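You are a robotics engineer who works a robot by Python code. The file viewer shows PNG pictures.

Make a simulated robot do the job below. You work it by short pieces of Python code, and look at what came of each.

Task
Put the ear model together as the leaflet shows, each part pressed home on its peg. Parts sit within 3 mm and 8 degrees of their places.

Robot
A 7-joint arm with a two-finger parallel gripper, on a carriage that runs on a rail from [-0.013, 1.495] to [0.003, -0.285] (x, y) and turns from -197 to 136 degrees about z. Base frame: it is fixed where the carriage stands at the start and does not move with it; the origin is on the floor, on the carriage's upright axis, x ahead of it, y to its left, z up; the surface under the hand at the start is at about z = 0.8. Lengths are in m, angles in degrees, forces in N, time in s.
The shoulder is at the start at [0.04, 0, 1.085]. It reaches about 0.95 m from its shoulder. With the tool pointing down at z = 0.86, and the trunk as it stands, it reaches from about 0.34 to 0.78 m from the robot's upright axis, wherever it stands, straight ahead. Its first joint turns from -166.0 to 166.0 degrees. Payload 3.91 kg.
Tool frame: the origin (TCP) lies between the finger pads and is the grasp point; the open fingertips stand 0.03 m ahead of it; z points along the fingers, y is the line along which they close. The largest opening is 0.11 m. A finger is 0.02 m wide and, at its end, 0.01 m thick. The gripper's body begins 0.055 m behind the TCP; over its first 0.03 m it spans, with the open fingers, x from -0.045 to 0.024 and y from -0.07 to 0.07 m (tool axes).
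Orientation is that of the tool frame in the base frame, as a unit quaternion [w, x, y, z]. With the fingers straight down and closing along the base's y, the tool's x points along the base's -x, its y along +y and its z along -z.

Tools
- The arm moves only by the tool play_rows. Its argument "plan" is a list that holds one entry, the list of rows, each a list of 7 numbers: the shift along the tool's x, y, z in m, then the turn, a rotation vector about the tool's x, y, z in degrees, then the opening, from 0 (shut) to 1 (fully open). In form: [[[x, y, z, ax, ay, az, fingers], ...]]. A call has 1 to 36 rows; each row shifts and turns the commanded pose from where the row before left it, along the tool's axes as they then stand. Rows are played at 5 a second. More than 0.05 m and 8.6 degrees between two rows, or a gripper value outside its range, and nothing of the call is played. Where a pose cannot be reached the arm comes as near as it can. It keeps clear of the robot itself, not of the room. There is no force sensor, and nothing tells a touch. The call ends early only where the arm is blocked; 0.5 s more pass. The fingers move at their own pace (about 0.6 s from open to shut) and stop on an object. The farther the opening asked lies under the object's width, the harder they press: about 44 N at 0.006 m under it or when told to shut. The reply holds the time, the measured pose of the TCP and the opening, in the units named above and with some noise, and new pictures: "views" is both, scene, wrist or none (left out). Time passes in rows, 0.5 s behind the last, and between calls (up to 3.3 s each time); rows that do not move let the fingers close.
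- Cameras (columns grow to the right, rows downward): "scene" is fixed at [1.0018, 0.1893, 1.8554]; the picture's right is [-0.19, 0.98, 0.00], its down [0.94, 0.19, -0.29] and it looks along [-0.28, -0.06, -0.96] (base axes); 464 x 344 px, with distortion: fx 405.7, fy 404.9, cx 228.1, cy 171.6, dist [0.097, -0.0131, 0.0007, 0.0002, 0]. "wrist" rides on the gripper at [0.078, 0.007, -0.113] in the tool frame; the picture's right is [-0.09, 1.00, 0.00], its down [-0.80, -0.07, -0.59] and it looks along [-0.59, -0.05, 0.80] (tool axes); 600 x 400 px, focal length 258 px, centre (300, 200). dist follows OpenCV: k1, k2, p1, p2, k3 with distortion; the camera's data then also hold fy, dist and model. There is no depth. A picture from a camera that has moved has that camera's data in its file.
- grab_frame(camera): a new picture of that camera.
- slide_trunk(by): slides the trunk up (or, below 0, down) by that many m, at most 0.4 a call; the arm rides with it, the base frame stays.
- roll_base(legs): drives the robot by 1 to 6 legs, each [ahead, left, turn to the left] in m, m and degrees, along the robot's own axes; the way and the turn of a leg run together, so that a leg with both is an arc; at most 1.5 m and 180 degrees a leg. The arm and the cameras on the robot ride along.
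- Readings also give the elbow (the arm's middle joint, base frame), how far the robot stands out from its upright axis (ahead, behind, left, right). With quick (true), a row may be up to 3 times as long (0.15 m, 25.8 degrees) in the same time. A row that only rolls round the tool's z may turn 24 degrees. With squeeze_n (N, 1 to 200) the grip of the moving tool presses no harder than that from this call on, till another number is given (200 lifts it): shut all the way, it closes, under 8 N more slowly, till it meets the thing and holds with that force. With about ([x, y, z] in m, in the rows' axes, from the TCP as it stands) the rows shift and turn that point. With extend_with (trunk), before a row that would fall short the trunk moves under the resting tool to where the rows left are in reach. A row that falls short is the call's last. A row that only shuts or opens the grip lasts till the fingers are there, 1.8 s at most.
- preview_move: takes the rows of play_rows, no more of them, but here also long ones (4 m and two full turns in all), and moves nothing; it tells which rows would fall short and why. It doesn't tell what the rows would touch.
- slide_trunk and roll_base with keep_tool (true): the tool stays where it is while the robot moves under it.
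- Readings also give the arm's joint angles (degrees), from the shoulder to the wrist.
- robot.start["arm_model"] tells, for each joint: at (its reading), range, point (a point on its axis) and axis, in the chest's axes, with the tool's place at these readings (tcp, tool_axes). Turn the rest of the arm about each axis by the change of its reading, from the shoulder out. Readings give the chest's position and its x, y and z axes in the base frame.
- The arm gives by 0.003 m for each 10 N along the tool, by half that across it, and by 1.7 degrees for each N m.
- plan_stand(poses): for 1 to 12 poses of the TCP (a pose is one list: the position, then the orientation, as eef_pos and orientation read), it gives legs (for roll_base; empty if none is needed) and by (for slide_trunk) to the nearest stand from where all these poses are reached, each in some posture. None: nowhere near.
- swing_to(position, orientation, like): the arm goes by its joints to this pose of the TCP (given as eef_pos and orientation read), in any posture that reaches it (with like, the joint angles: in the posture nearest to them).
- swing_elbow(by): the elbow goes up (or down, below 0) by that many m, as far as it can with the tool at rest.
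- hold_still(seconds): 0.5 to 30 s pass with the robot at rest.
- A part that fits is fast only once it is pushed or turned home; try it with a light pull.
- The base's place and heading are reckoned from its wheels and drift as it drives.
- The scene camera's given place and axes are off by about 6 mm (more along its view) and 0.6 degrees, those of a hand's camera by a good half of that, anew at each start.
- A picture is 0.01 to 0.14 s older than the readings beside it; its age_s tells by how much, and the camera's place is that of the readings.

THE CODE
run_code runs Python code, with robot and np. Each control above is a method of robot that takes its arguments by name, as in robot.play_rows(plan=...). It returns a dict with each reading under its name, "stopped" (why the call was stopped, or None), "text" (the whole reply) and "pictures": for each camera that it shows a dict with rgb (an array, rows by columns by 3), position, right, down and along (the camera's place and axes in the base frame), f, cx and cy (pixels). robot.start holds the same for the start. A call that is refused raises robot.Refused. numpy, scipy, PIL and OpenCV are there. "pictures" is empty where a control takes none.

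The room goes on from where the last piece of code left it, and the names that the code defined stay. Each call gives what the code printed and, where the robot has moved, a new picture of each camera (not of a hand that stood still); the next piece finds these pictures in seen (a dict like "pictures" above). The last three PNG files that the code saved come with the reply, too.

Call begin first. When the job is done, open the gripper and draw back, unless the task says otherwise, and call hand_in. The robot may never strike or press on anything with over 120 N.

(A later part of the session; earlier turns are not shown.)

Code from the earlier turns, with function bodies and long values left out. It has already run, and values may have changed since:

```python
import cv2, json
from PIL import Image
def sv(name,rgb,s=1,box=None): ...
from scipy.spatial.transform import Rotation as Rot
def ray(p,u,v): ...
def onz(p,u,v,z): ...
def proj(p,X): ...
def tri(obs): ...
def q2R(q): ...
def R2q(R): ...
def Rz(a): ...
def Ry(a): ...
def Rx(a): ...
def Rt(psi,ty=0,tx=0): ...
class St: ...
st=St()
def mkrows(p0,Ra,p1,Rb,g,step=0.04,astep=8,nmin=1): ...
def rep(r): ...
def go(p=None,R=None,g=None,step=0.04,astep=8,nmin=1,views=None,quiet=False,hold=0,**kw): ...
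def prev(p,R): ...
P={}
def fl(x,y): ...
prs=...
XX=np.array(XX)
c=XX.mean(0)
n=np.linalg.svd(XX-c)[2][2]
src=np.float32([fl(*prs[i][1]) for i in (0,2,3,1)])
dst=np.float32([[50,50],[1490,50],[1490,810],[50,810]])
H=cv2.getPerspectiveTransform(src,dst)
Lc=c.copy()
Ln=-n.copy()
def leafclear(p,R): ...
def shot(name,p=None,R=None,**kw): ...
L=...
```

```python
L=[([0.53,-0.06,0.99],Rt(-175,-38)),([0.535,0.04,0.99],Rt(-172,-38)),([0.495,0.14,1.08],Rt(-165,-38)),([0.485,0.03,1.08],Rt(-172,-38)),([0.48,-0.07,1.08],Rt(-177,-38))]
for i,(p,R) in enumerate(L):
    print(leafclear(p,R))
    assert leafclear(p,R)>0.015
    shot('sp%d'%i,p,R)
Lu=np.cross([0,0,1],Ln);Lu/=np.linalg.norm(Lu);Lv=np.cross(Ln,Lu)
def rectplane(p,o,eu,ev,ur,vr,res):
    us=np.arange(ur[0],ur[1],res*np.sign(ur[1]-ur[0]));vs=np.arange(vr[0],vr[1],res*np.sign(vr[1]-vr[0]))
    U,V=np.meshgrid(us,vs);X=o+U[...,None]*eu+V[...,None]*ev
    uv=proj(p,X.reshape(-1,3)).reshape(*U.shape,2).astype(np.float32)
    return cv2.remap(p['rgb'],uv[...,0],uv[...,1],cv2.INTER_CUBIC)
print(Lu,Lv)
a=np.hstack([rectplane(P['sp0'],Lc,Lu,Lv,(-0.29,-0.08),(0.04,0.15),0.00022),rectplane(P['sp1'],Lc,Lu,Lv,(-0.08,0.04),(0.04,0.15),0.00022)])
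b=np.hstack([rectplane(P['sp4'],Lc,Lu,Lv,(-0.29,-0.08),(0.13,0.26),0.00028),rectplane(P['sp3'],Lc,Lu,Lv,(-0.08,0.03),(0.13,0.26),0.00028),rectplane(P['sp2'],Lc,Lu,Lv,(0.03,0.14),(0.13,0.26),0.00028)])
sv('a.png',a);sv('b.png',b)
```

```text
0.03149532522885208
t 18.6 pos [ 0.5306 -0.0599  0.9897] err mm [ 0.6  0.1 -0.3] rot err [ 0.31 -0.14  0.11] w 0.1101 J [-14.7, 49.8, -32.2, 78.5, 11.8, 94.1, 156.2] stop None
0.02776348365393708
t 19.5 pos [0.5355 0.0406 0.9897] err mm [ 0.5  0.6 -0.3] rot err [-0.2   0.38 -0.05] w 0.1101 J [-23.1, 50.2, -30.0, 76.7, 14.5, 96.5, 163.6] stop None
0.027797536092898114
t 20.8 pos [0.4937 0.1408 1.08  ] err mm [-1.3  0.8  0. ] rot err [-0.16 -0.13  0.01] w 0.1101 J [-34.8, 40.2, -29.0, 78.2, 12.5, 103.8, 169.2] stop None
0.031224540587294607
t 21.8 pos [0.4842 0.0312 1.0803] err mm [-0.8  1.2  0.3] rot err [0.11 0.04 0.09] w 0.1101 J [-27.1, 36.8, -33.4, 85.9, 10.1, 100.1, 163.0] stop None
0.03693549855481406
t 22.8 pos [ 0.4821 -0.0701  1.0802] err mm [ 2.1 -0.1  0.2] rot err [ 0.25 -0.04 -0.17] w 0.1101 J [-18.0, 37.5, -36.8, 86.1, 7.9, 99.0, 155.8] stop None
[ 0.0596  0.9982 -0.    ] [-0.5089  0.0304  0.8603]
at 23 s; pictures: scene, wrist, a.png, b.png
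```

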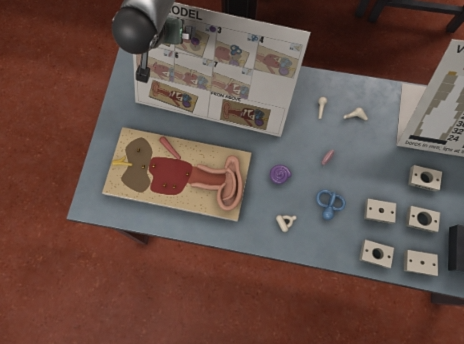

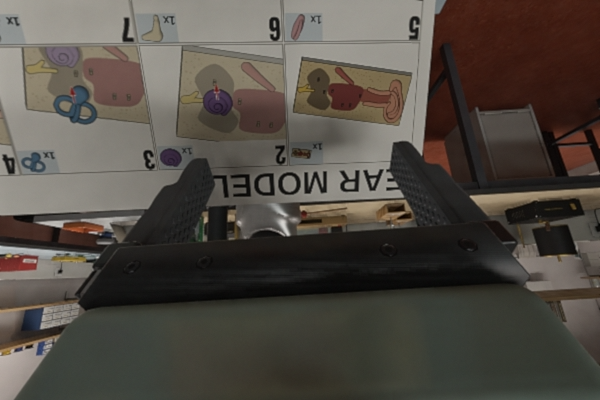

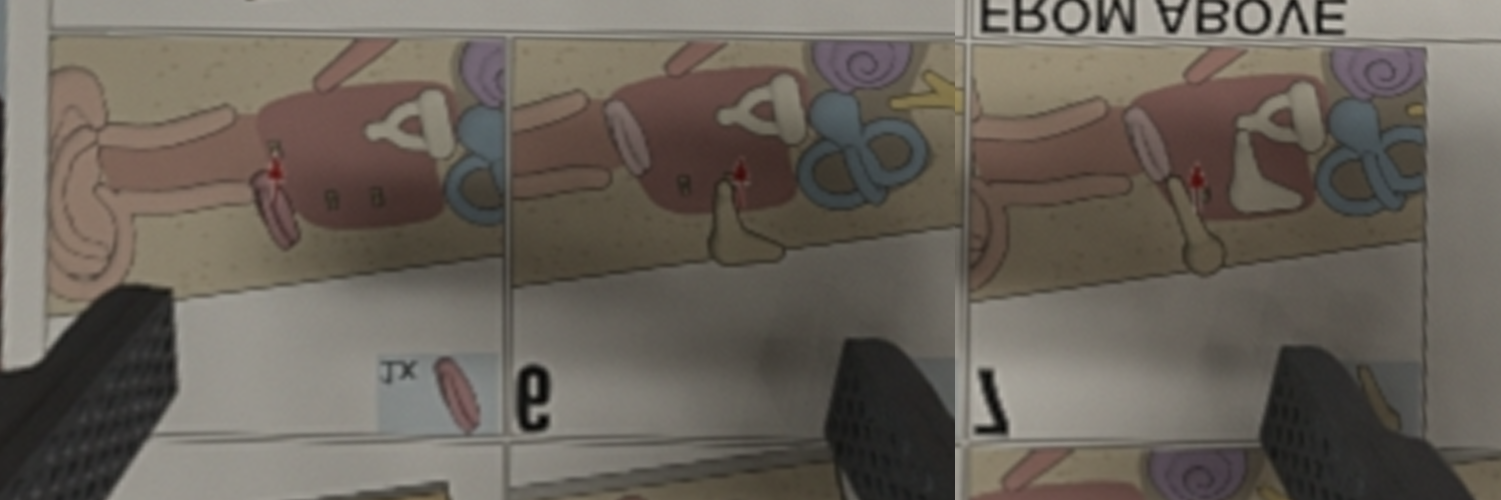

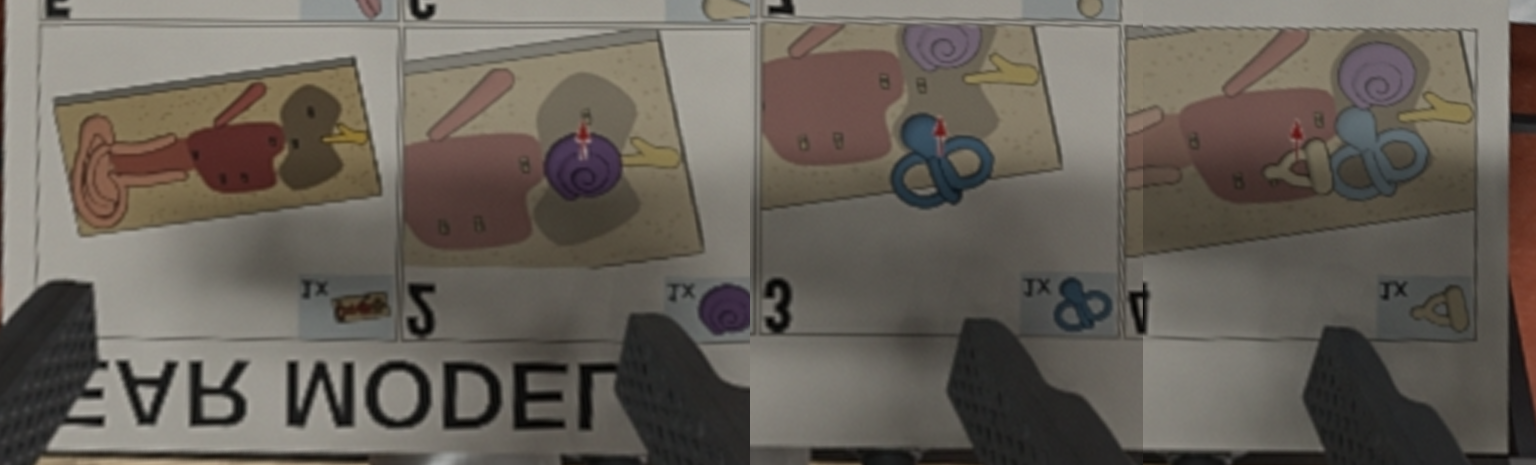

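```python
go([0.60,-0.07,1.08],Rt(-170,-20))
go([0.70,-0.07,0.98],Rt(-165))
C=np.array([0.715,-0.07])
for i,psi in enumerate([-165,-130,-90,-45,0,45,90,135]):
    R=Rt(psi); p=np.r_[C,0.895]-0.02*R[:,0]*-1*-1
    p=np.r_[C,0.895]+0.005*R[:,0]
    assert leafclear(p,R)>0.04
    shot('b%d'%i,p,R,hold=2)
sv('a.png',np.vstack([np.hstack([P['b%d'%(i*2+j)]['rgb'][:240] for j in range(2)]) for i in range(4)]),1.3)
```

```text
t 23.9 pos [ 0.6004 -0.0721  1.0815] err mm [ 0.4 -2.1  1.5] rot err [-0.01  0.34  0.01] w 0.1101 J [-11.9, 44.8, -32.4, 66.2, 13.5, 93.1, 152.5] stop None
t 25.2 pos [ 0.7006 -0.0701  0.9794] err mm [ 0.6 -0.1 -0.6] rot err [ 0.2   0.26 -0.07] w 0.1101 J [-7.2, 53.8, -26.9, 62.2, 23.1, 69.1, 146.9] stop None
t 26.5 pos [ 0.7197 -0.0691  0.8945] err mm [-0.1 -0.4 -0.5] rot err [ 0.1   0.13 -0.07] w 0.1101 J [-5.7, 63.0, -25.2, 57.8, 25.0, 64.0, 147.2] stop None
t 27.9 pos [ 0.7195 -0.0672  0.8948] err mm [ 1.3 -1.  -0.2] rot err [-0.1   0.21  0.05] w 0.1101 J [-3.2, 61.6, -18.6, 58.5, 18.4, 62.5, 115.2] stop None
t 29.8 pos [ 0.7155 -0.0637  0.8949] err mm [ 0.5  1.3 -0.1] rot err [-0.08 -0.08 -0.16] w 0.1101 J [0.1, 60.0, -11.0, 60.0, 10.7, 60.8, 79.3] stop None
t 31.5 pos [ 0.7127 -0.0654  0.8958] err mm [1.2 1.1 0.8] rot err [-0.19 -0.17 -0.18] w 0.1101 J [4.7, 58.8, -1.9, 61.7, 1.8, 59.3, 38.5] stop None
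t 33.2 pos [ 0.7107 -0.069   0.8944] err mm [ 0.7  1.  -0.6] rot err [0.   0.   0.11] w 0.1101 J [9.6, 58.9, 7.3, 61.8, -7.2, 59.6, -2.2] stop None
t 34.9 pos [ 0.7113 -0.0738  0.8945] err mm [-0.2 -0.3 -0.5] rot err [0.   0.   0.18] w 0.1101 J [14.2, 60.0, 16.2, 61.0, -16.1, 60.8, -43.1] stop None
t 36.6 pos [ 0.7149 -0.0739  0.8934] err mm [-0.1  1.1 -1.6] rot err [-0.   -0.16  0.16] w 0.1101 J [17.9, 62.0, 24.7, 59.6, -24.5, 63.0, -84.3] stop None
t 38.3 pos [ 0.7193 -0.0736  0.8942] err mm [ 0.8 -0.1 -0.8] rot err [-0.06  0.15  0.08] w 0.1101 J [21.5, 64.5, 34.0, 58.6, -33.8, 65.7, -124.9] stop None
at 38 s; pictures: scene, wrist, a.png
```

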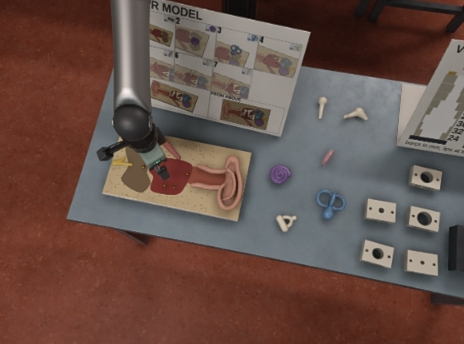

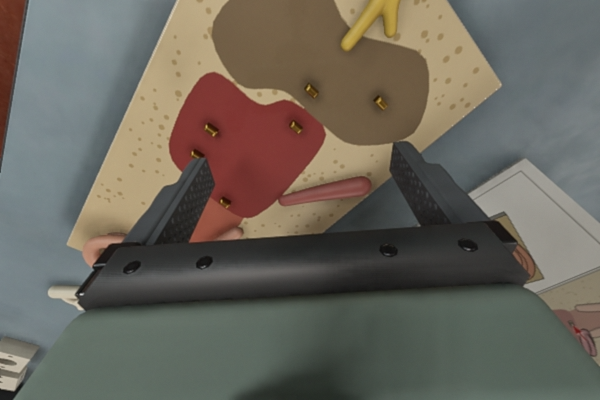

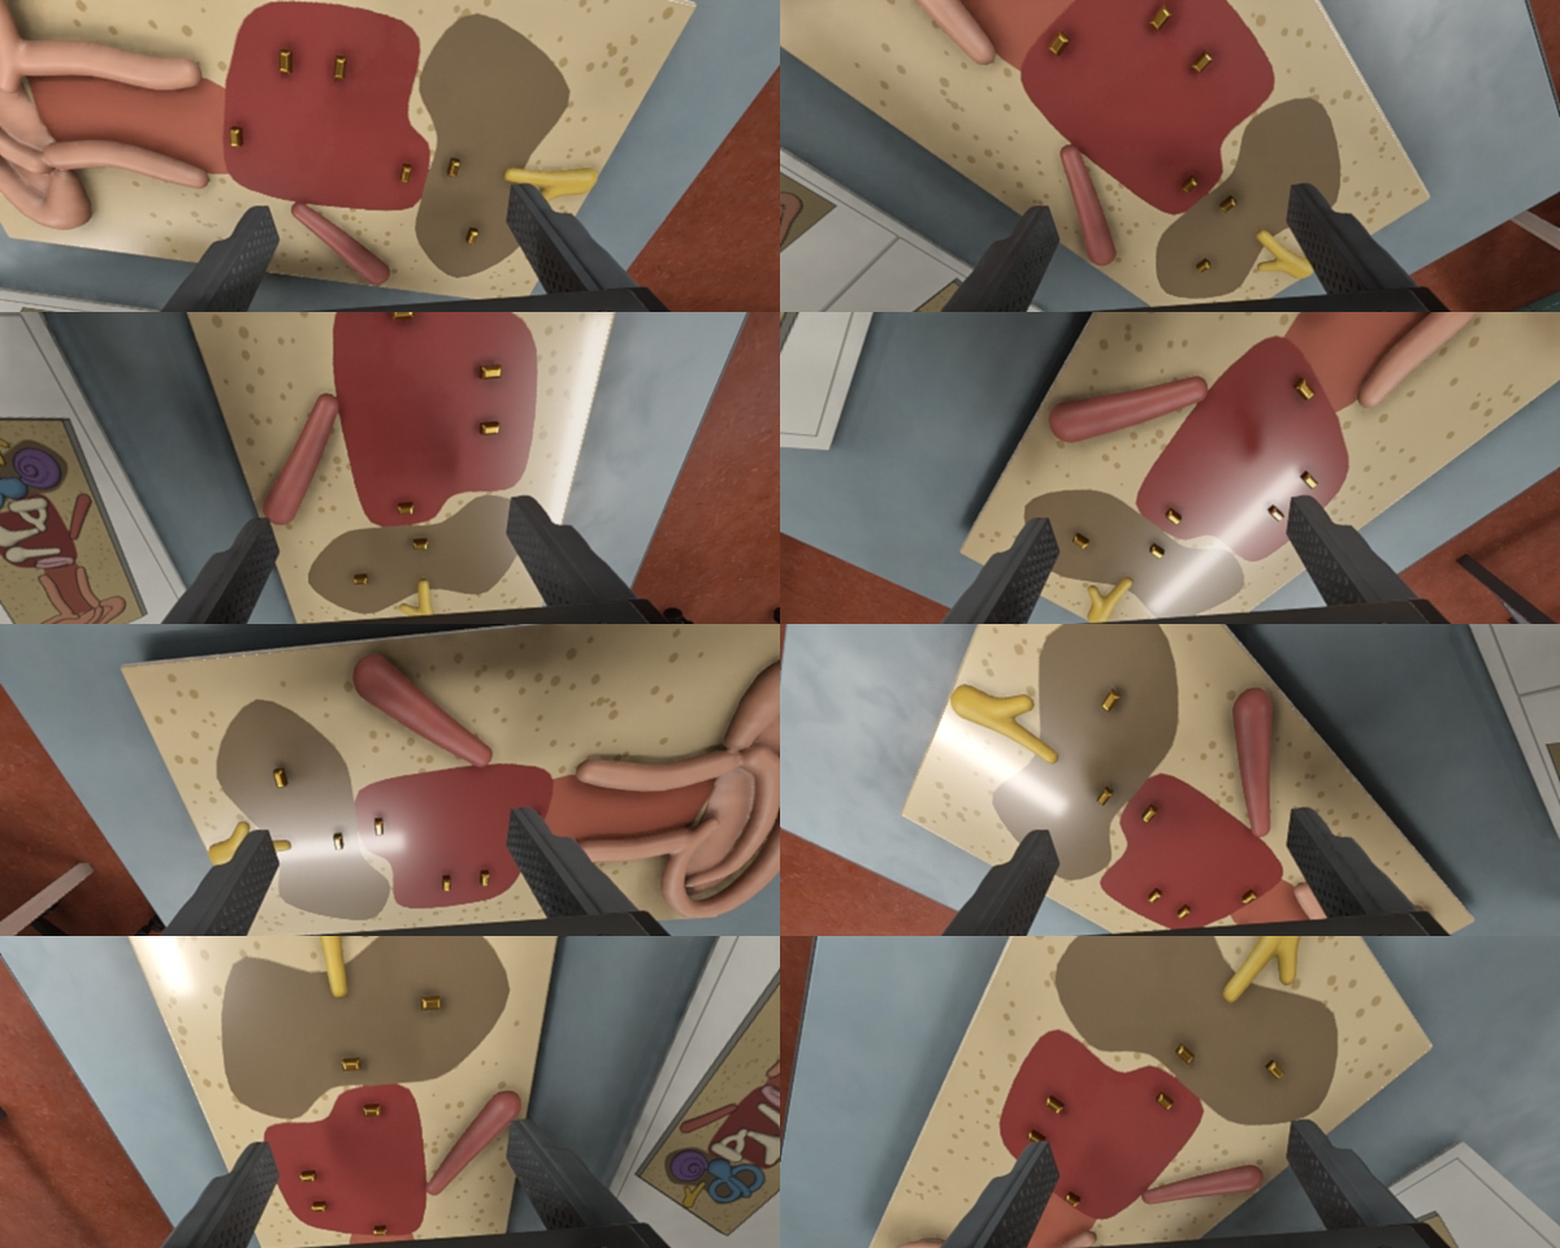

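```python
ex,ey,ez=np.eye(3)
def top(p,z,xr=(0.61,0.83),yr=(-0.2,0.1),res=0.0005):
    # picture: right=+y, down=+x
    return rectplane(p,np.array([0,0,z]),ey,ex,yr,xr,res)
ims=[top(P['b%d'%i],0.818) for i in range(8)]
sv('a.png',np.vstack([np.hstack(ims[0:3]),np.hstack(ims[3:6]),np.hstack(ims[6:8]+[np.mean(ims,0).astype(np.uint8)])]),0.85)
for i in range(8):
    w=P['b%d'%i]; Rc=np.c_[w['right'],w['down'],w['along']]
    print(w['R'].T@(w['position']-w['tcp']), Rot.from_matrix(w['R'].T@Rc).as_rotvec(degrees=True), w['f'],w['age_s'])
```

```text
[ 0.0797  0.0063 -0.1129] [-27.6336 -30.0856  91.5927] 258.2 0.03
[ 0.0807  0.0061 -0.1129] [-27.5768 -29.9994  91.4384] 258.2 0.014
[ 0.0786  0.008  -0.1129] [-27.6881 -30.2684  91.5429] 258.2 0.015
[ 0.0781  0.0067 -0.1129] [-27.7399 -30.0472  91.3803] 258.2 0.017
[ 0.079   0.0085 -0.1134] [-27.6411 -30.2587  91.5242] 258.2 0.018
[ 0.0761  0.0072 -0.1127] [-27.5662 -30.2279  91.4136] 258.2 0.019
[ 0.0782  0.0057 -0.1141] [-27.783  -30.021   91.4472] 258.2 0.02
[ 0.076   0.0059 -0.1143] [-27.5544 -30.2583  91.495 ] 258.2 0.021
at 38 s; pictures: a.png
```

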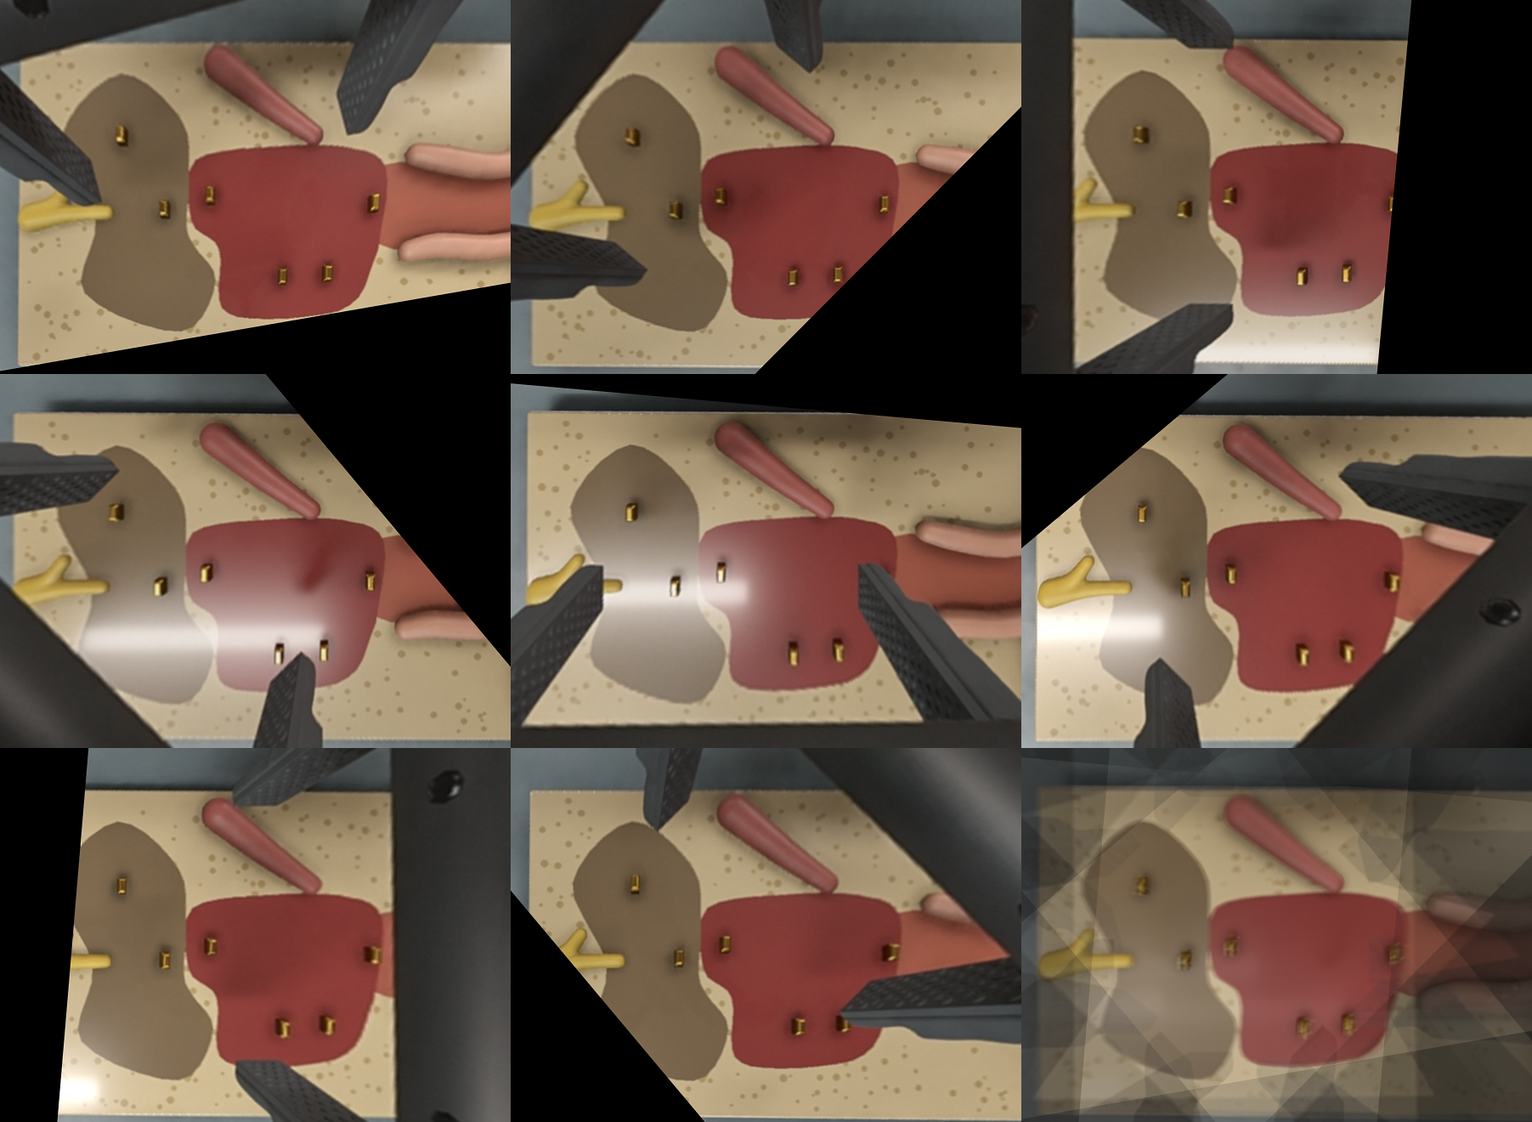

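```python
for i in range(8):
    w=P['b%d'%i]; Rc=np.c_[w['right'],w['down'],w['along']]; p,R=w['cmd']
    print(R.T@(w['position']-p), Rot.from_matrix(R.T@Rc).as_rotvec(degrees=True))
for k in range(5):
    r=robot.grab_frame(camera='wrist'); w=r['pictures']['wrist']; print(w['position'],w['along'],w['right'],r.get('eef_pos'),r.get('orientation'),r.get('t'))
print(r['text'])
```

```text
[ 0.0797  0.007  -0.1122] [-27.6048 -30.2813  91.5986]
[ 0.0811  0.0079 -0.1124] [-27.6849 -30.2143  91.3195]
[ 0.08    0.0086 -0.1127] [-27.7837 -30.3179  91.711 ]
[ 0.0785  0.0086 -0.1133] [-27.9013 -30.3107  91.5011]
[ 0.0783  0.0093 -0.1128] [-27.6636 -30.2226  91.4148]
[ 0.0764  0.0069 -0.1122] [-27.6011 -30.1719  91.2435]
[ 0.0771  0.0059 -0.1125] [-27.6925 -30.0955  91.2388]
[ 0.0767  0.005  -0.1134] [-27.733  -30.1645  91.4601]
[ 0.7692 -0.1313  1.0084] [-0.3836  0.4558 -0.8032] [-0.7661 -0.6427  0.0011] None None None
[ 0.7692 -0.1313  1.0084] [-0.3836  0.4558 -0.8032] [-0.7661 -0.6427  0.0011] None None None
[ 0.7692 -0.1313  1.0084] [-0.3836  0.4558 -0.8032] [-0.7661 -0.6427  0.0011] None None None
[ 0.7692 -0.1313  1.0084] [-0.3836  0.4558 -0.8032] [-0.7661 -0.6427  0.0011] None None None
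[ 0.7692 -0.1313  1.0084] [-0.3836  0.4558 -0.8032] [-0.7661 -0.6427  0.0011] None None None
taken
at 38 s; pictures: none, as the robot has not moved
```

```python
for k in range(4):
    r=robot.hold_still(seconds=0.5); w=robot.grab_frame(camera='wrist')['pictures']['wrist']; print(w['position'],w['along'],w['right'],r.get('eef_pos'),r.get('orientation'),r.get('t'),r['robot x, y, heading'],r['chest position'])
for k in range(4):
    r=go(views='wrist',quiet=True); w=r['pictures']['wrist']; print(w['position'],w['along'],w['right'],r.get('eef_pos'),r.get('orientation'),r.get('t'),r['robot x, y, heading'],r['chest position'])
```

```text
[ 0.7691 -0.1314  1.0085] [-0.3823  0.4568 -0.8032] [-0.7676 -0.6409  0.0008] [0.7193, -0.0735, 0.8943] [0.001, 0.924, -0.383, -0.001] 38.8 [-0.0006, 0.0021, 0.2] [-0.0006, -0.0005, 1.0856]
[ 0.7691 -0.1314  1.0086] [-0.3821  0.4569 -0.8033] [-0.7678 -0.6407  0.0008] [0.7193, -0.0735, 0.8944] [0.001, 0.924, -0.383, -0.001] 39.3 [-0.0006, 0.0021, 0.2] [-0.0006, -0.0005, 1.0856]
[ 0.7691 -0.1314  1.0085] [-0.3821  0.4569 -0.8033] [-0.7678 -0.6407  0.0008] [0.7193, -0.0735, 0.8943] [0.001, 0.924, -0.383, -0.001] 39.8 [-0.0006, 0.0021, 0.2] [-0.0006, -0.0005, 1.0856]
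[ 0.7691 -0.1314  1.0085] [-0.3821  0.4569 -0.8033] [-0.7678 -0.6406  0.0008] [0.7193, -0.0735, 0.8943] [0.001, 0.924, -0.383, -0.001] 40.4 [-0.0006, 0.0021, 0.2] [-0.0006, -0.0005, 1.0856]
[ 0.7691 -0.1314  1.0085] [-0.3821  0.4569 -0.8033] [-0.7678 -0.6406  0.0008] [0.7193, -0.0735, 0.8943] [0.001, 0.924, -0.383, -0.001] 40.6 [-0.0006, 0.0021, 0.2] [-0.0006, -0.0005, 1.0856]
[ 0.7691 -0.1314  1.0085] [-0.3821  0.4569 -0.8033] [-0.7678 -0.6406  0.0008] [0.7193, -0.0735, 0.8943] [0.001, 0.924, -0.383, -0.001] 40.9 [-0.0006, 0.0021, 0.2] [-0.0006, -0.0005, 1.0856]
[ 0.7691 -0.1314  1.0085] [-0.3821  0.4569 -0.8033] [-0.7678 -0.6406  0.0008] [0.7193, -0.0735, 0.8943] [0.001, 0.924, -0.383, -0.001] 41.2 [-0.0006, 0.0021, 0.2] [-0.0006, -0.0005, 1.0856]
[ 0.7691 -0.1314  1.0085] [-0.3821  0.4569 -0.8033] [-0.7678 -0.6407  0.0008] [0.7193, -0.0735, 0.8943] [0.001, 0.924, -0.383, -0.001] 41.5 [-0.0006, 0.0021, 0.2] [-0.0006, -0.0005, 1.0856]
at 42 s; pictures: scene, wrist
```

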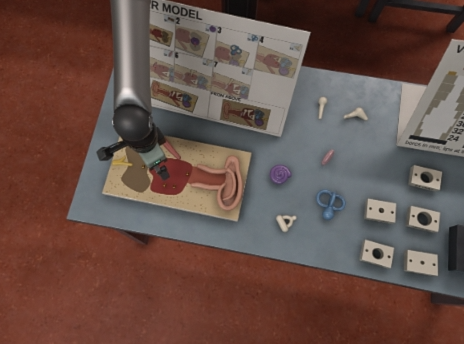

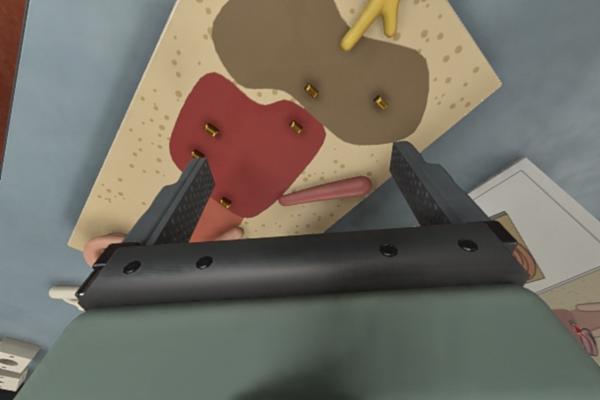

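```python
L=[([0.715,-0.05,0.90],Rt(90,-22,0)),([0.715,-0.10,0.90],Rt(90,18,0)),([0.73,-0.06,0.91],Rt(90,0,22)),([0.69,-0.06,0.91],Rt(90,0,-22)),
   ([0.73,-0.06,0.88],Rt(0,-25,0)),([0.74,-0.02,0.90],Rt(0,-10,20)),([0.74,-0.10,0.90],Rt(0,-10,-20)),([0.75,-0.06,0.95],Rt(0,-10,0)),([0.73,0.05,0.95],Rt(0,-10,0)),
   ([0.72,-0.09,0.885],Rt(-90,-20,0)),([0.72,-0.05,0.9],Rt(-90,15,0)),([0.72,0.06,0.95],Rt(-90,-10,0))]
for i,(p,R) in enumerate(L):
    assert leafclear(p,R)>0.04
    shot('c%d'%i,p,R,hold=3)
sv('a.png',np.vstack([np.hstack([P['c%d'%(i*3+j)]['rgb'][:240] for j in range(3)]) for i in range(4)]),0.87)
```

```text
t 43.6 pos [ 0.7147 -0.0489  0.9012] err mm [-0.3  1.1  1.2] rot err [-0.06 -0.05 -0.17] w 0.1101 J [26.7, 66.7, 36.8, 56.9, -12.8, 65.8, -93.4] stop None
t 45.3 pos [ 0.7151 -0.0995  0.9   ] err mm [0.1 0.5 0. ] rot err [ 0.02  0.04 -0.25] w 0.1101 J [10.3, 60.3, 14.7, 60.8, -34.9, 63.5, -75.7] stop None
t 46.8 pos [ 0.7305 -0.059   0.9103] err mm [0.5 1.  0.3] rot err [-0.05  0.06 -0.17] w 0.1101 J [20.1, 52.2, 23.6, 79.7, -30.1, 31.5, -75.2] stop None
t 48.7 pos [ 0.6904 -0.0606  0.9098] err mm [ 0.4 -0.6 -0.2] rot err [ 0.16  0.17 -0.03] w 0.1101 J [11.7, 74.0, 25.5, 33.6, -24.2, 97.6, -87.4] stop None
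t 52.0 pos [ 0.73   -0.0602  0.8796] err mm [ 0.  -0.2 -0.4] rot err [-0.02  0.18  0.11] w 0.1101 J [9.3, 52.0, 5.8, 82.3, -4.8, 21.1, -2.7] stop None
t 53.5 pos [ 0.7408 -0.0197  0.8997] err mm [ 0.8  0.3 -0.3] rot err [-0.01  0.12  0.11] w 0.1101 J [-10.9, 59.2, -13.0, 63.8, -12.5, 50.4, 14.0] stop None
t 55.4 pos [ 0.7408 -0.099   0.9   ] err mm [0.8 1.  0. ] rot err [0.11 0.1  0.01] w 0.1101 J [21.4, 63.0, 15.6, 56.2, 9.5, 57.7, -21.3] stop None
t 56.7 pos [ 0.7509 -0.0609  0.9499] err mm [ 0.9 -0.9 -0.1] rot err [ 0.01  0.36 -0.11] w 0.1101 J [6.4, 55.7, 2.6, 58.8, -1.6, 55.8, -4.2] stop None
t 58.0 pos [0.7303 0.0495 0.9505] err mm [ 0.3 -0.5  0.5] rot err [ 0.01  0.36 -0.11] w 0.1101 J [-3.5, 51.8, 1.5, 66.4, -2.3, 52.1, 5.7] stop None
t 61.1 pos [ 0.7208 -0.0905  0.8855] err mm [ 0.8 -0.5  0.5] rot err [-0.03  0.12 -0.27] w 0.1101 J [-11.9, 65.0, -29.2, 59.1, 7.3, 58.9, 85.0] stop None
t 62.8 pos [ 0.7203 -0.0505  0.8989] err mm [ 0.3 -0.5 -1.1] rot err [ 0.11  0.18 -0.14] w 0.1101 J [4.2, 62.0, -9.8, 55.9, 25.6, 67.3, 70.0] stop None
t 64.3 pos [0.7208 0.0602 0.95  ] err mm [0.8 0.2 0. ] rot err [ 0.18  0.22 -0.26] w 0.1101 J [-18.1, 59.5, -23.1, 54.6, 10.8, 69.6, 91.9] stop None
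at 64 s; pictures: scene, wrist, a.png
```

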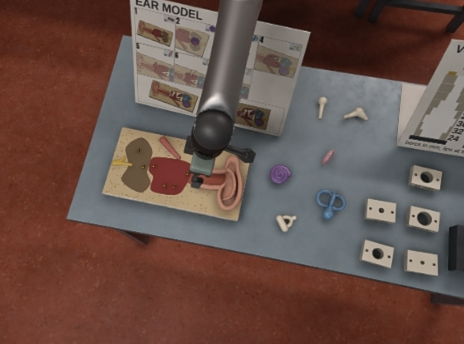

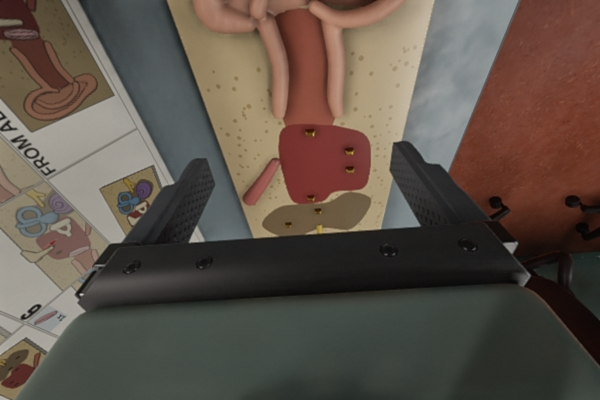

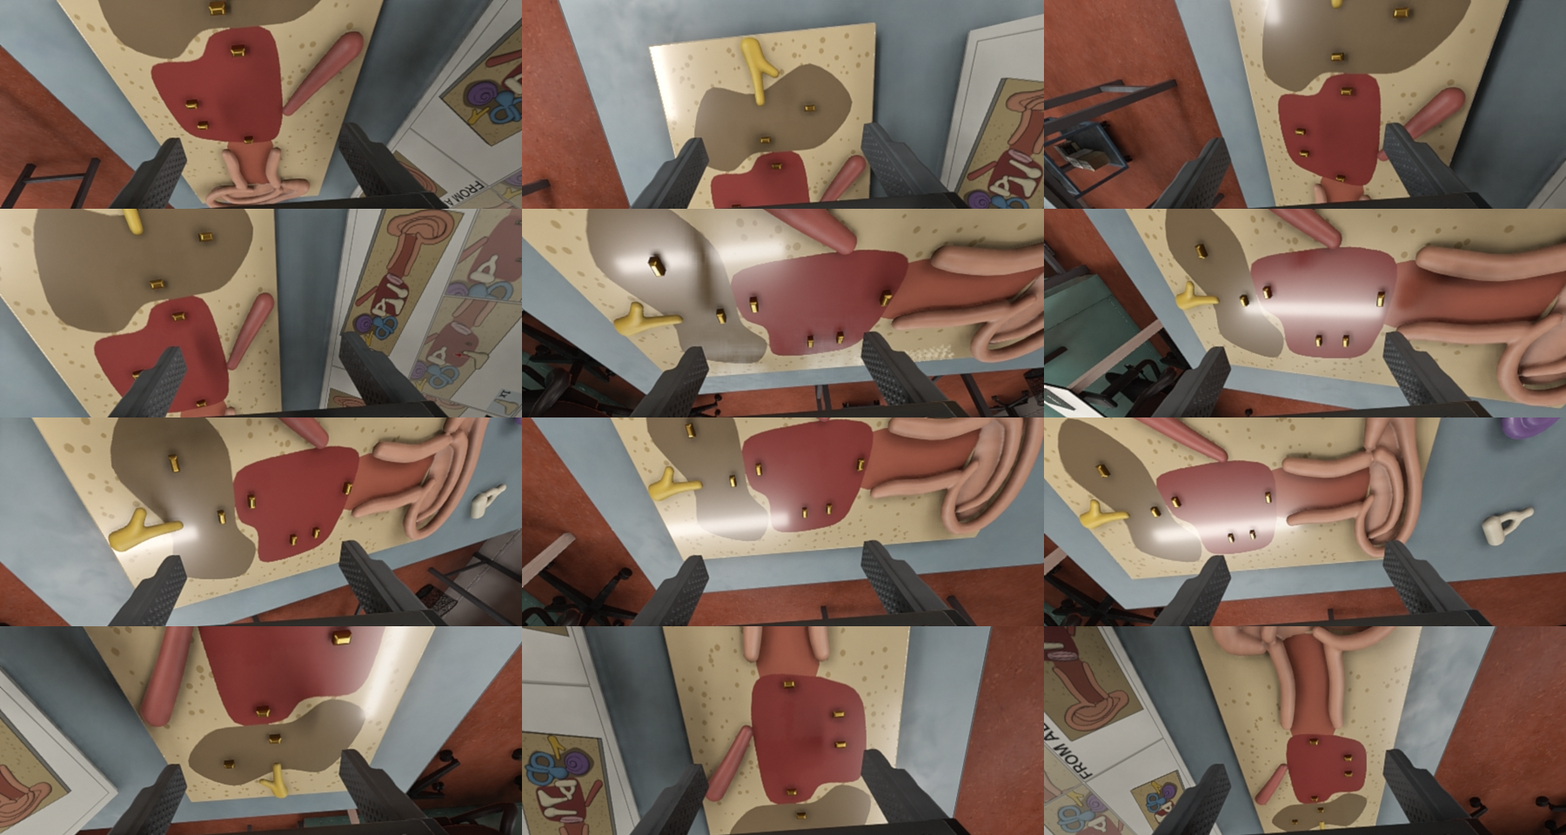

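```python
from scipy import ndimage as ndi
from scipy.spatial import cKDTree
from scipy.optimize import least_squares
XR=(0.62,0.825);YR=(-0.195,0.185);RES=0.0004
def blobs(p,z):
    im=top(p,z,XR,YR,RES).astype(np.float32)
    g=np.log(im[...,2]*0.5+im[...,1]*0.5+5)
    sm=cv2.GaussianBlur(im,(0,0),1.2)
    r_,g_,b_=sm[...,0],sm[...,1],sm[...,2]
    beige=(r_>120)&(g_/(r_+1)>0.82)&(g_/(r_+1)<0.97)&(b_/(r_+1)>0.48)&(b_/(r_+1)<0.85)
    m=ndi.binary_erosion(beige,iterations=7)
    d=cv2.GaussianBlur(g,(0,0),5.0)-cv2.GaussianBlur(g,(0,0),2.2)
    mx=(d==ndi.maximum_filter(d,9))&(d>0.022)&m
    out=[]
    for i,j in zip(*np.nonzero(mx)):
        if i<2 or j<2 or i>=d.shape[0]-2 or j>=d.shape[1]-2: continue
        di=0.5*(d[i-1,j]-d[i+1,j])/(d[i-1,j]-2*d[i,j]+d[i+1,j]);dj=0.5*(d[i,j-1]-d[i,j+1])/(d[i,j-1]-2*d[i,j]+d[i,j+1])
        X=np.array([XR[0]+(i+di)*RES,YR[0]+(j+dj)*RES,z]);uv=proj(p,X)[0]
        # local resolution
        J=np.c_[proj(p,X+[.001,0,0])[0]-uv,proj(p,X+[0,.001,0])[0]-uv]; s=np.linalg.svd(J)[1]
        if s[1]>0.7 and 4<uv[0]<595 and uv[1]>4: out.append([X[0],X[1],uv[0],uv[1],d[i,j]])
    return np.array(out).reshape(-1,5),im.astype(np.uint8)
names=['b%d'%i for i in range(8)]+['c%d'%i for i in range(12)]
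B={};IM={}
for n in names: B[n],IM[n]=blobs(P[n],0.817); print(n,len(B[n]),end='; ')
def drawb(n):
    im=IM[n].copy()
    for b in B[n]: cv2.circle(im,(int((b[1]-YR[0])/RES),int((b[0]-XR[0])/RES)),7,(0,0,255),1)
    return im
sv('a.png',np.vstack([drawb('b0'),drawb('b4')]),1.3)
```

```text
b0 68; b1 72; b2 48; b3 80; b4 101; b5 71; b6 81; b7 76; c0 40; c1 77; c2 44; c3 54; c4 59; c5 50; c6 62; c7 87; c8 69; c9 26; c10 59; c11 59;
at 64 s; pictures: a.png
```

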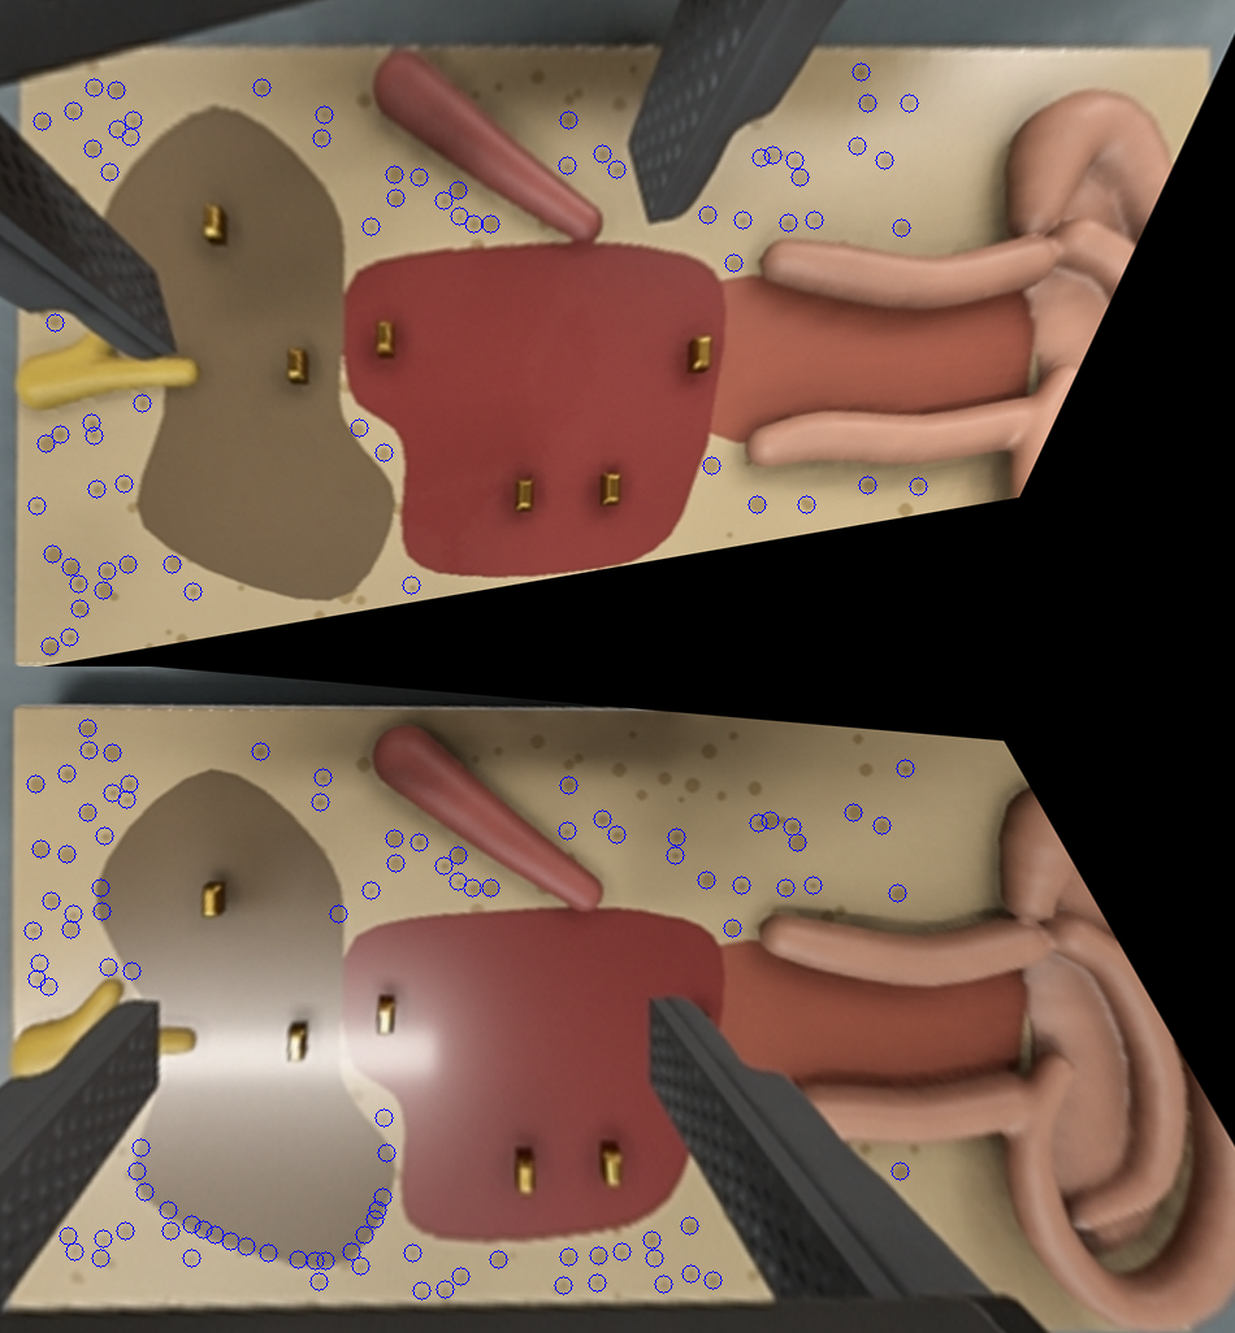

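```python
def blobs(p,z):
    im=top(p,z,XR,YR,RES).astype(np.float32)
    g=np.log(im[...,2]*0.5+im[...,1]*0.5+5)
    sm=cv2.GaussianBlur(im,(0,0),1.2)
    r_,g_,b_=sm[...,0],sm[...,1],sm[...,2]
    beige=(r_>90)&(g_/(r_+1)>0.80)&(g_/(r_+1)<0.97)&(b_/(r_+1)>0.45)&(b_/(r_+1)<0.85)
    m=ndi.binary_erosion(beige,iterations=6)
    d=cv2.GaussianBlur(g,(0,0),4.5)-cv2.GaussianBlur(g,(0,0),2.2)
    mx=(d==ndi.maximum_filter(d,9))&(d>0.016)&m
    out=[]
    for i,j in zip(*np.nonzero(mx)):
        if i<3 or j<3 or i>=d.shape[0]-3 or j>=d.shape[1]-3: continue
        hxx=d[i-2,j]-2*d[i,j]+d[i+2,j];hyy=d[i,j-2]-2*d[i,j]+d[i,j+2];hxy=(d[i+2,j+2]+d[i-2,j-2]-d[i+2,j-2]-d[i-2,j+2])/4
        ev=np.linalg.eigvalsh([[-hxx,-hxy],[-hxy,-hyy]])
        if ev[0]<0.35*ev[1]: continue
        di=0.5*(d[i-1,j]-d[i+1,j])/(d[i-1,j]-2*d[i,j]+d[i+1,j]);dj=0.5*(d[i,j-1]-d[i,j+1])/(d[i,j-1]-2*d[i,j]+d[i,j+1])
        X=np.array([XR[0]+(i+di)*RES,YR[0]+(j+dj)*RES,z]);uv=proj(p,X)[0]
        J=np.c_[proj(p,X+[.001,0,0])[0]-uv,proj(p,X+[0,.001,0])[0]-uv]; s=np.linalg.svd(J)[1]
        if s[1]>0.6 and 4<uv[0]<595 and uv[1]>4: out.append([X[0],X[1],uv[0],uv[1],d[i,j]])
    return np.array(out).reshape(-1,5),im.astype(np.uint8)
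for n in names: B[n],IM[n]=blobs(P[n],0.817)
def align(A,M,rad=0.007,tol=0.0012):
    # translation vote then affine refinement; returns A mapped
    t=cKDTree(M);D=np.array([M[j]-A[i] for i in range(len(A)) for j in t.query_ball_point(A[i],rad)])
    td=cKDTree(D);cnt=np.array([len(x) for x in td.query_ball_point(D,0.001)]);d0=D[td.query_ball_point(D[cnt.argmax()],0.001)].mean(0)
    A2=A+d0
    for it in range(6):
        dd,jj=t.query(A2);ok=dd<(tol*1.5 if it<3 else tol)
        Z=np.c_[A-A.mean(0),np.ones(len(A))]
        W=np.linalg.solve(Z[ok].T@Z[ok]+np.diag([1e-4,1e-4,0]),Z[ok].T@(M[jj[ok]]-A[ok]));A2=A+Z@W
    dd,jj=t.query(A2)
    return A2,dd,jj
M=B['b4'][:,:2].copy();obs=[('b4',k,k) for k in range(len(M))]
for n in ['b3','b5','b6','b7','b0','b1','b2']+names[8:]:
    A2,dd,jj=align(B[n][:,:2],M)
    for k in range(len(A2)):
        if dd[k]<0.0012: obs.append((n,k,jj[k]))
        elif dd[k]>0.0025: obs.append((n,k,len(M))); M=np.vstack([M,A2[k]])
    print(n,len(A2),(dd<0.0012).sum(),end='; ')
cnt=np.bincount([o[2] for o in obs]);keep=np.nonzero(cnt>=3)[0];idx={k:i for i,k in enumerate(keep)}
obs=[(n,k,idx[j]) for n,k,j in obs if j in idx];M=M[keep];print(len(M),len(obs))
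ni=np.array([names.index(o[0]) for o in obs]);pj=np.array([o[2] for o in obs]);uvo=np.array([B[o[0]][o[1],2:4] for o in obs])
def camR(w):
    Rc=np.c_[w['right'],w['down'],w['along']];U,_,Vt=np.linalg.svd(Rc);return U@Vt
RC=np.array([camR(P[n]) for n in names]);PC=np.array([P[n]['position'] for n in names])
NV=len(names)
def unpack(x): return x[:3],x[3:6],x[6],x[7:11],x[11:11+6*NV].reshape(NV,6),x[11+6*NV:].reshape(-1,2)
def res(x,parts=False):
    dt,dr,z0,K,V,MM=unpack(x)
    Rm=Rot.from_rotvec(dr*1e-3).as_matrix()
    Rv=Rot.from_rotvec(V[:,3:]*1e-3).as_matrix()@RC@Rm; Pv=PC+RC@dt*1e-3+V[:,:3]*1e-3
    X=np.c_[MM*1e-3,np.full(len(MM),z0*1e-3)][pj]-Pv[ni]
    Xc=np.einsum('nij,ni->nj',Rv[ni],X);xy=Xc[:,:2]/Xc[:,2:]
    r2=(xy**2).sum(1,keepdims=True)
    uv=xy*(1+K[3]*1e-3*r2)*(258.2+K[0])+[299.5+K[1],199.5+K[2]]
    e=(uv-uvo)
    if parts: return e,Rv,Pv
    return np.r_[(e/0.2).ravel(),(V[:,:3]/0.6).ravel(),(V[:,3:]/1.5).ravel(),dt/4,dr/7,K/[2,2,2,10]]
x0=np.r_[np.zeros(6),817,np.zeros(4),np.zeros(6*NV),(M*1e3).ravel()]
sol=least_squares(res,x0,loss='soft_l1',x_scale='jac',max_nfev=40)
dt,dr,z0,K,V,MM=unpack(sol.x);e,Rv,Pv=res(sol.x,True)
print('dt',dt,'dr mrad',dr,'z0',z0,'K',K,'rms',np.sqrt((e**2).mean()),np.median(abs(e)));print(np.round(V,2))
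cov=np.linalg.inv(sol.jac.T@sol.jac);print(np.sqrt(np.diag(cov))[:11])
```

```text
b3 71 45; b5 64 46; b6 65 60; b7 84 72; b0 76 67; b1 83 77; b2 58 57; c0 58 58; c1 61 61; c2 55 55; c3 63 63; c4 64 50; c5 63 62; c6 66 64; c7 73 72; c8 77 76; c9 49 47; c10 65 64; c11 71 71; 142 1307
dt [-1.3113  0.1271  1.8594] dr mrad [-0.8364  7.3269  4.9331] z0 819.3196423760435 K [0.2482 0.0118 0.0216 0.095 ] rms 0.12876450180699867 0.036417519983842794
[[ 0.04  0.11  0.2   1.64  1.3   0.8 ]
 [-0.98 -0.26  0.25 -0.21  0.18 -0.04]
 [-0.17  0.17  0.32  0.08 -0.22  1.13]
 [-0.88  0.55 -0.59  1.01  0.55 -0.63]
 [ 0.01 -1.15 -0.47 -0.06 -0.18  0.23]
 [-0.84 -0.07  0.82  1.2   0.54 -0.64]
 [-0.14  0.29  0.53  0.05  0.4  -0.08]
 [-0.12 -0.56 -1.16 -2.81  0.66  0.03]
 [-0.05  0.24 -1.04  0.56 -0.88  0.78]
 [-0.25  0.62  0.17  0.81 -0.32 -0.26]
 [ 0.2  -0.49 -1.06  0.08  0.04 -0.61]
 [ 0.56 -0.33  0.31 -0.97  0.16 -0.21]
 [-0.25 -0.01  1.06  0.05 -1.49  0.14]
 [ 0.28 -0.42 -0.15  0.99 -0.25 -0.86]
 [ 0.82 -0.47  0.47 -0.46  0.57 -0.26]
 [ 0.51 -0.15 -0.22 -0.36  1.16  2.33]
 [ 0.37  2.41 -1.2  -1.36  0.05 -0.85]
 [ 0.62  0.59  0.42  0.31  0.54 -0.22]
 [-0.28  0.66 -0.38  0.43  0.01  0.37]
 [ 0.15 -0.26  0.38 -1.01 -0.55  0.06]]
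[0.2341 0.5292 0.8533 0.7227 1.0809 1.2175 0.8789 0.1997 0.059  0.1615 0.4242]
at 64 s; pictures: none, as the robot has not moved
```

```python
ZB=z0*1e-3;MAP=np.c_[MM*1e-3,np.full(len(MM),ZB)];DT=dt*1e-3;DR=Rot.from_rotvec(dr*1e-3).as_matrix();F=258.2+K[0]*0.5
def mkcam(w,Pc,Rc):
    o=dict(w);o.update(position=np.array(Pc),right=Rc[:,0],down=Rc[:,1],along=Rc[:,2],f=F,cx=299.5,cy=199.5);return o
def corr(w):
    Rc=camR(w);return mkcam(w,w['position']+Rc@DT,Rc@DR)
Q={n:mkcam(P[n],Pv[i],Rv[i]) for i,n in enumerate(names)}
alln=[n for n in P if 'tcp' in P[n]]
tc=np.array([P[n]['R'].T@(P[n]['position']-P[n]['tcp']) for n in alln]);rc=Rot.from_matrix([P[n]['R'].T@camR(P[n]) for n in alln]).mean()
print(tc.mean(0),tc.std(0),rc.as_matrix())
# with the true camera poses: camera in tool, plus base offset
for key in ('tcp','cmd'):
    A=[];b=[];rr=[]
    for n in names:
        p,R=(P[n]['tcp'],P[n]['R']) if key=='tcp' else P[n]['cmd']
        A.append(np.c_[R,np.eye(3)]);b.append(Q[n]['position']-p);rr.append(R.T@camR(Q[n]))
    A=np.vstack(A);b=np.concatenate(b);s=np.linalg.lstsq(A,b,rcond=None)[0];rm=Rot.from_matrix(rr).mean()
    print(key,s*1e3,'res',((A@s-b).reshape(-1,3)*1e3).std(0),rm.as_rotvec(degrees=True),(rm.inv()*Rot.from_matrix(rr)).as_rotvec(degrees=True).std(0))
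print((tc.mean(0)+rc.as_matrix()@DT)*1e3,Rot.from_matrix(rc.as_matrix()@DR).as_rotvec(degrees=True))
PEG0=dict(coch=(0.6895,-0.1295),canal=(0.7335,-0.1035),stap=(0.7255,-0.076),drum=(0.7295,0.0205),inc=(0.773,-0.033),mall=(0.7715,-0.007))
rows=[]
for k,(x,y) in PEG0.items():
    rows.append(np.hstack([top(Q[n],ZB+0.005,(x-.01,x+.01),(y-.01,y+.01),0.00013)[:150,:150] for n in ['b0','b1','b2','b3','b4','b5','b6','b7','c0','c9']]))
sv('a.png',np.vstack(rows))
```

```text
[ 0.0786  0.0068 -0.1131] [0.0011 0.001  0.0008] [[-0.0878 -0.8008 -0.5924]
 [ 0.9961 -0.0708 -0.0519]
 [-0.0004 -0.5947  0.804 ]]
tcp [  77.5272    5.4726 -112.6896    0.1031    1.1354   -0.9558] res [0.6546 0.6392 0.5944] [-28.1085 -29.8231  91.6059] [0.0724 0.0807 0.0578]
cmd [  77.3311    5.8498 -112.3643    0.7398    1.2013   -0.7577] res [0.5022 0.4239 0.533 ] [-28.0592 -29.8307  91.649 ] [0.1332 0.1311 0.1231]
[  77.5303    5.3956 -111.6364] [-28.0883 -29.8181  91.6193]
at 64 s; pictures: a.png
```

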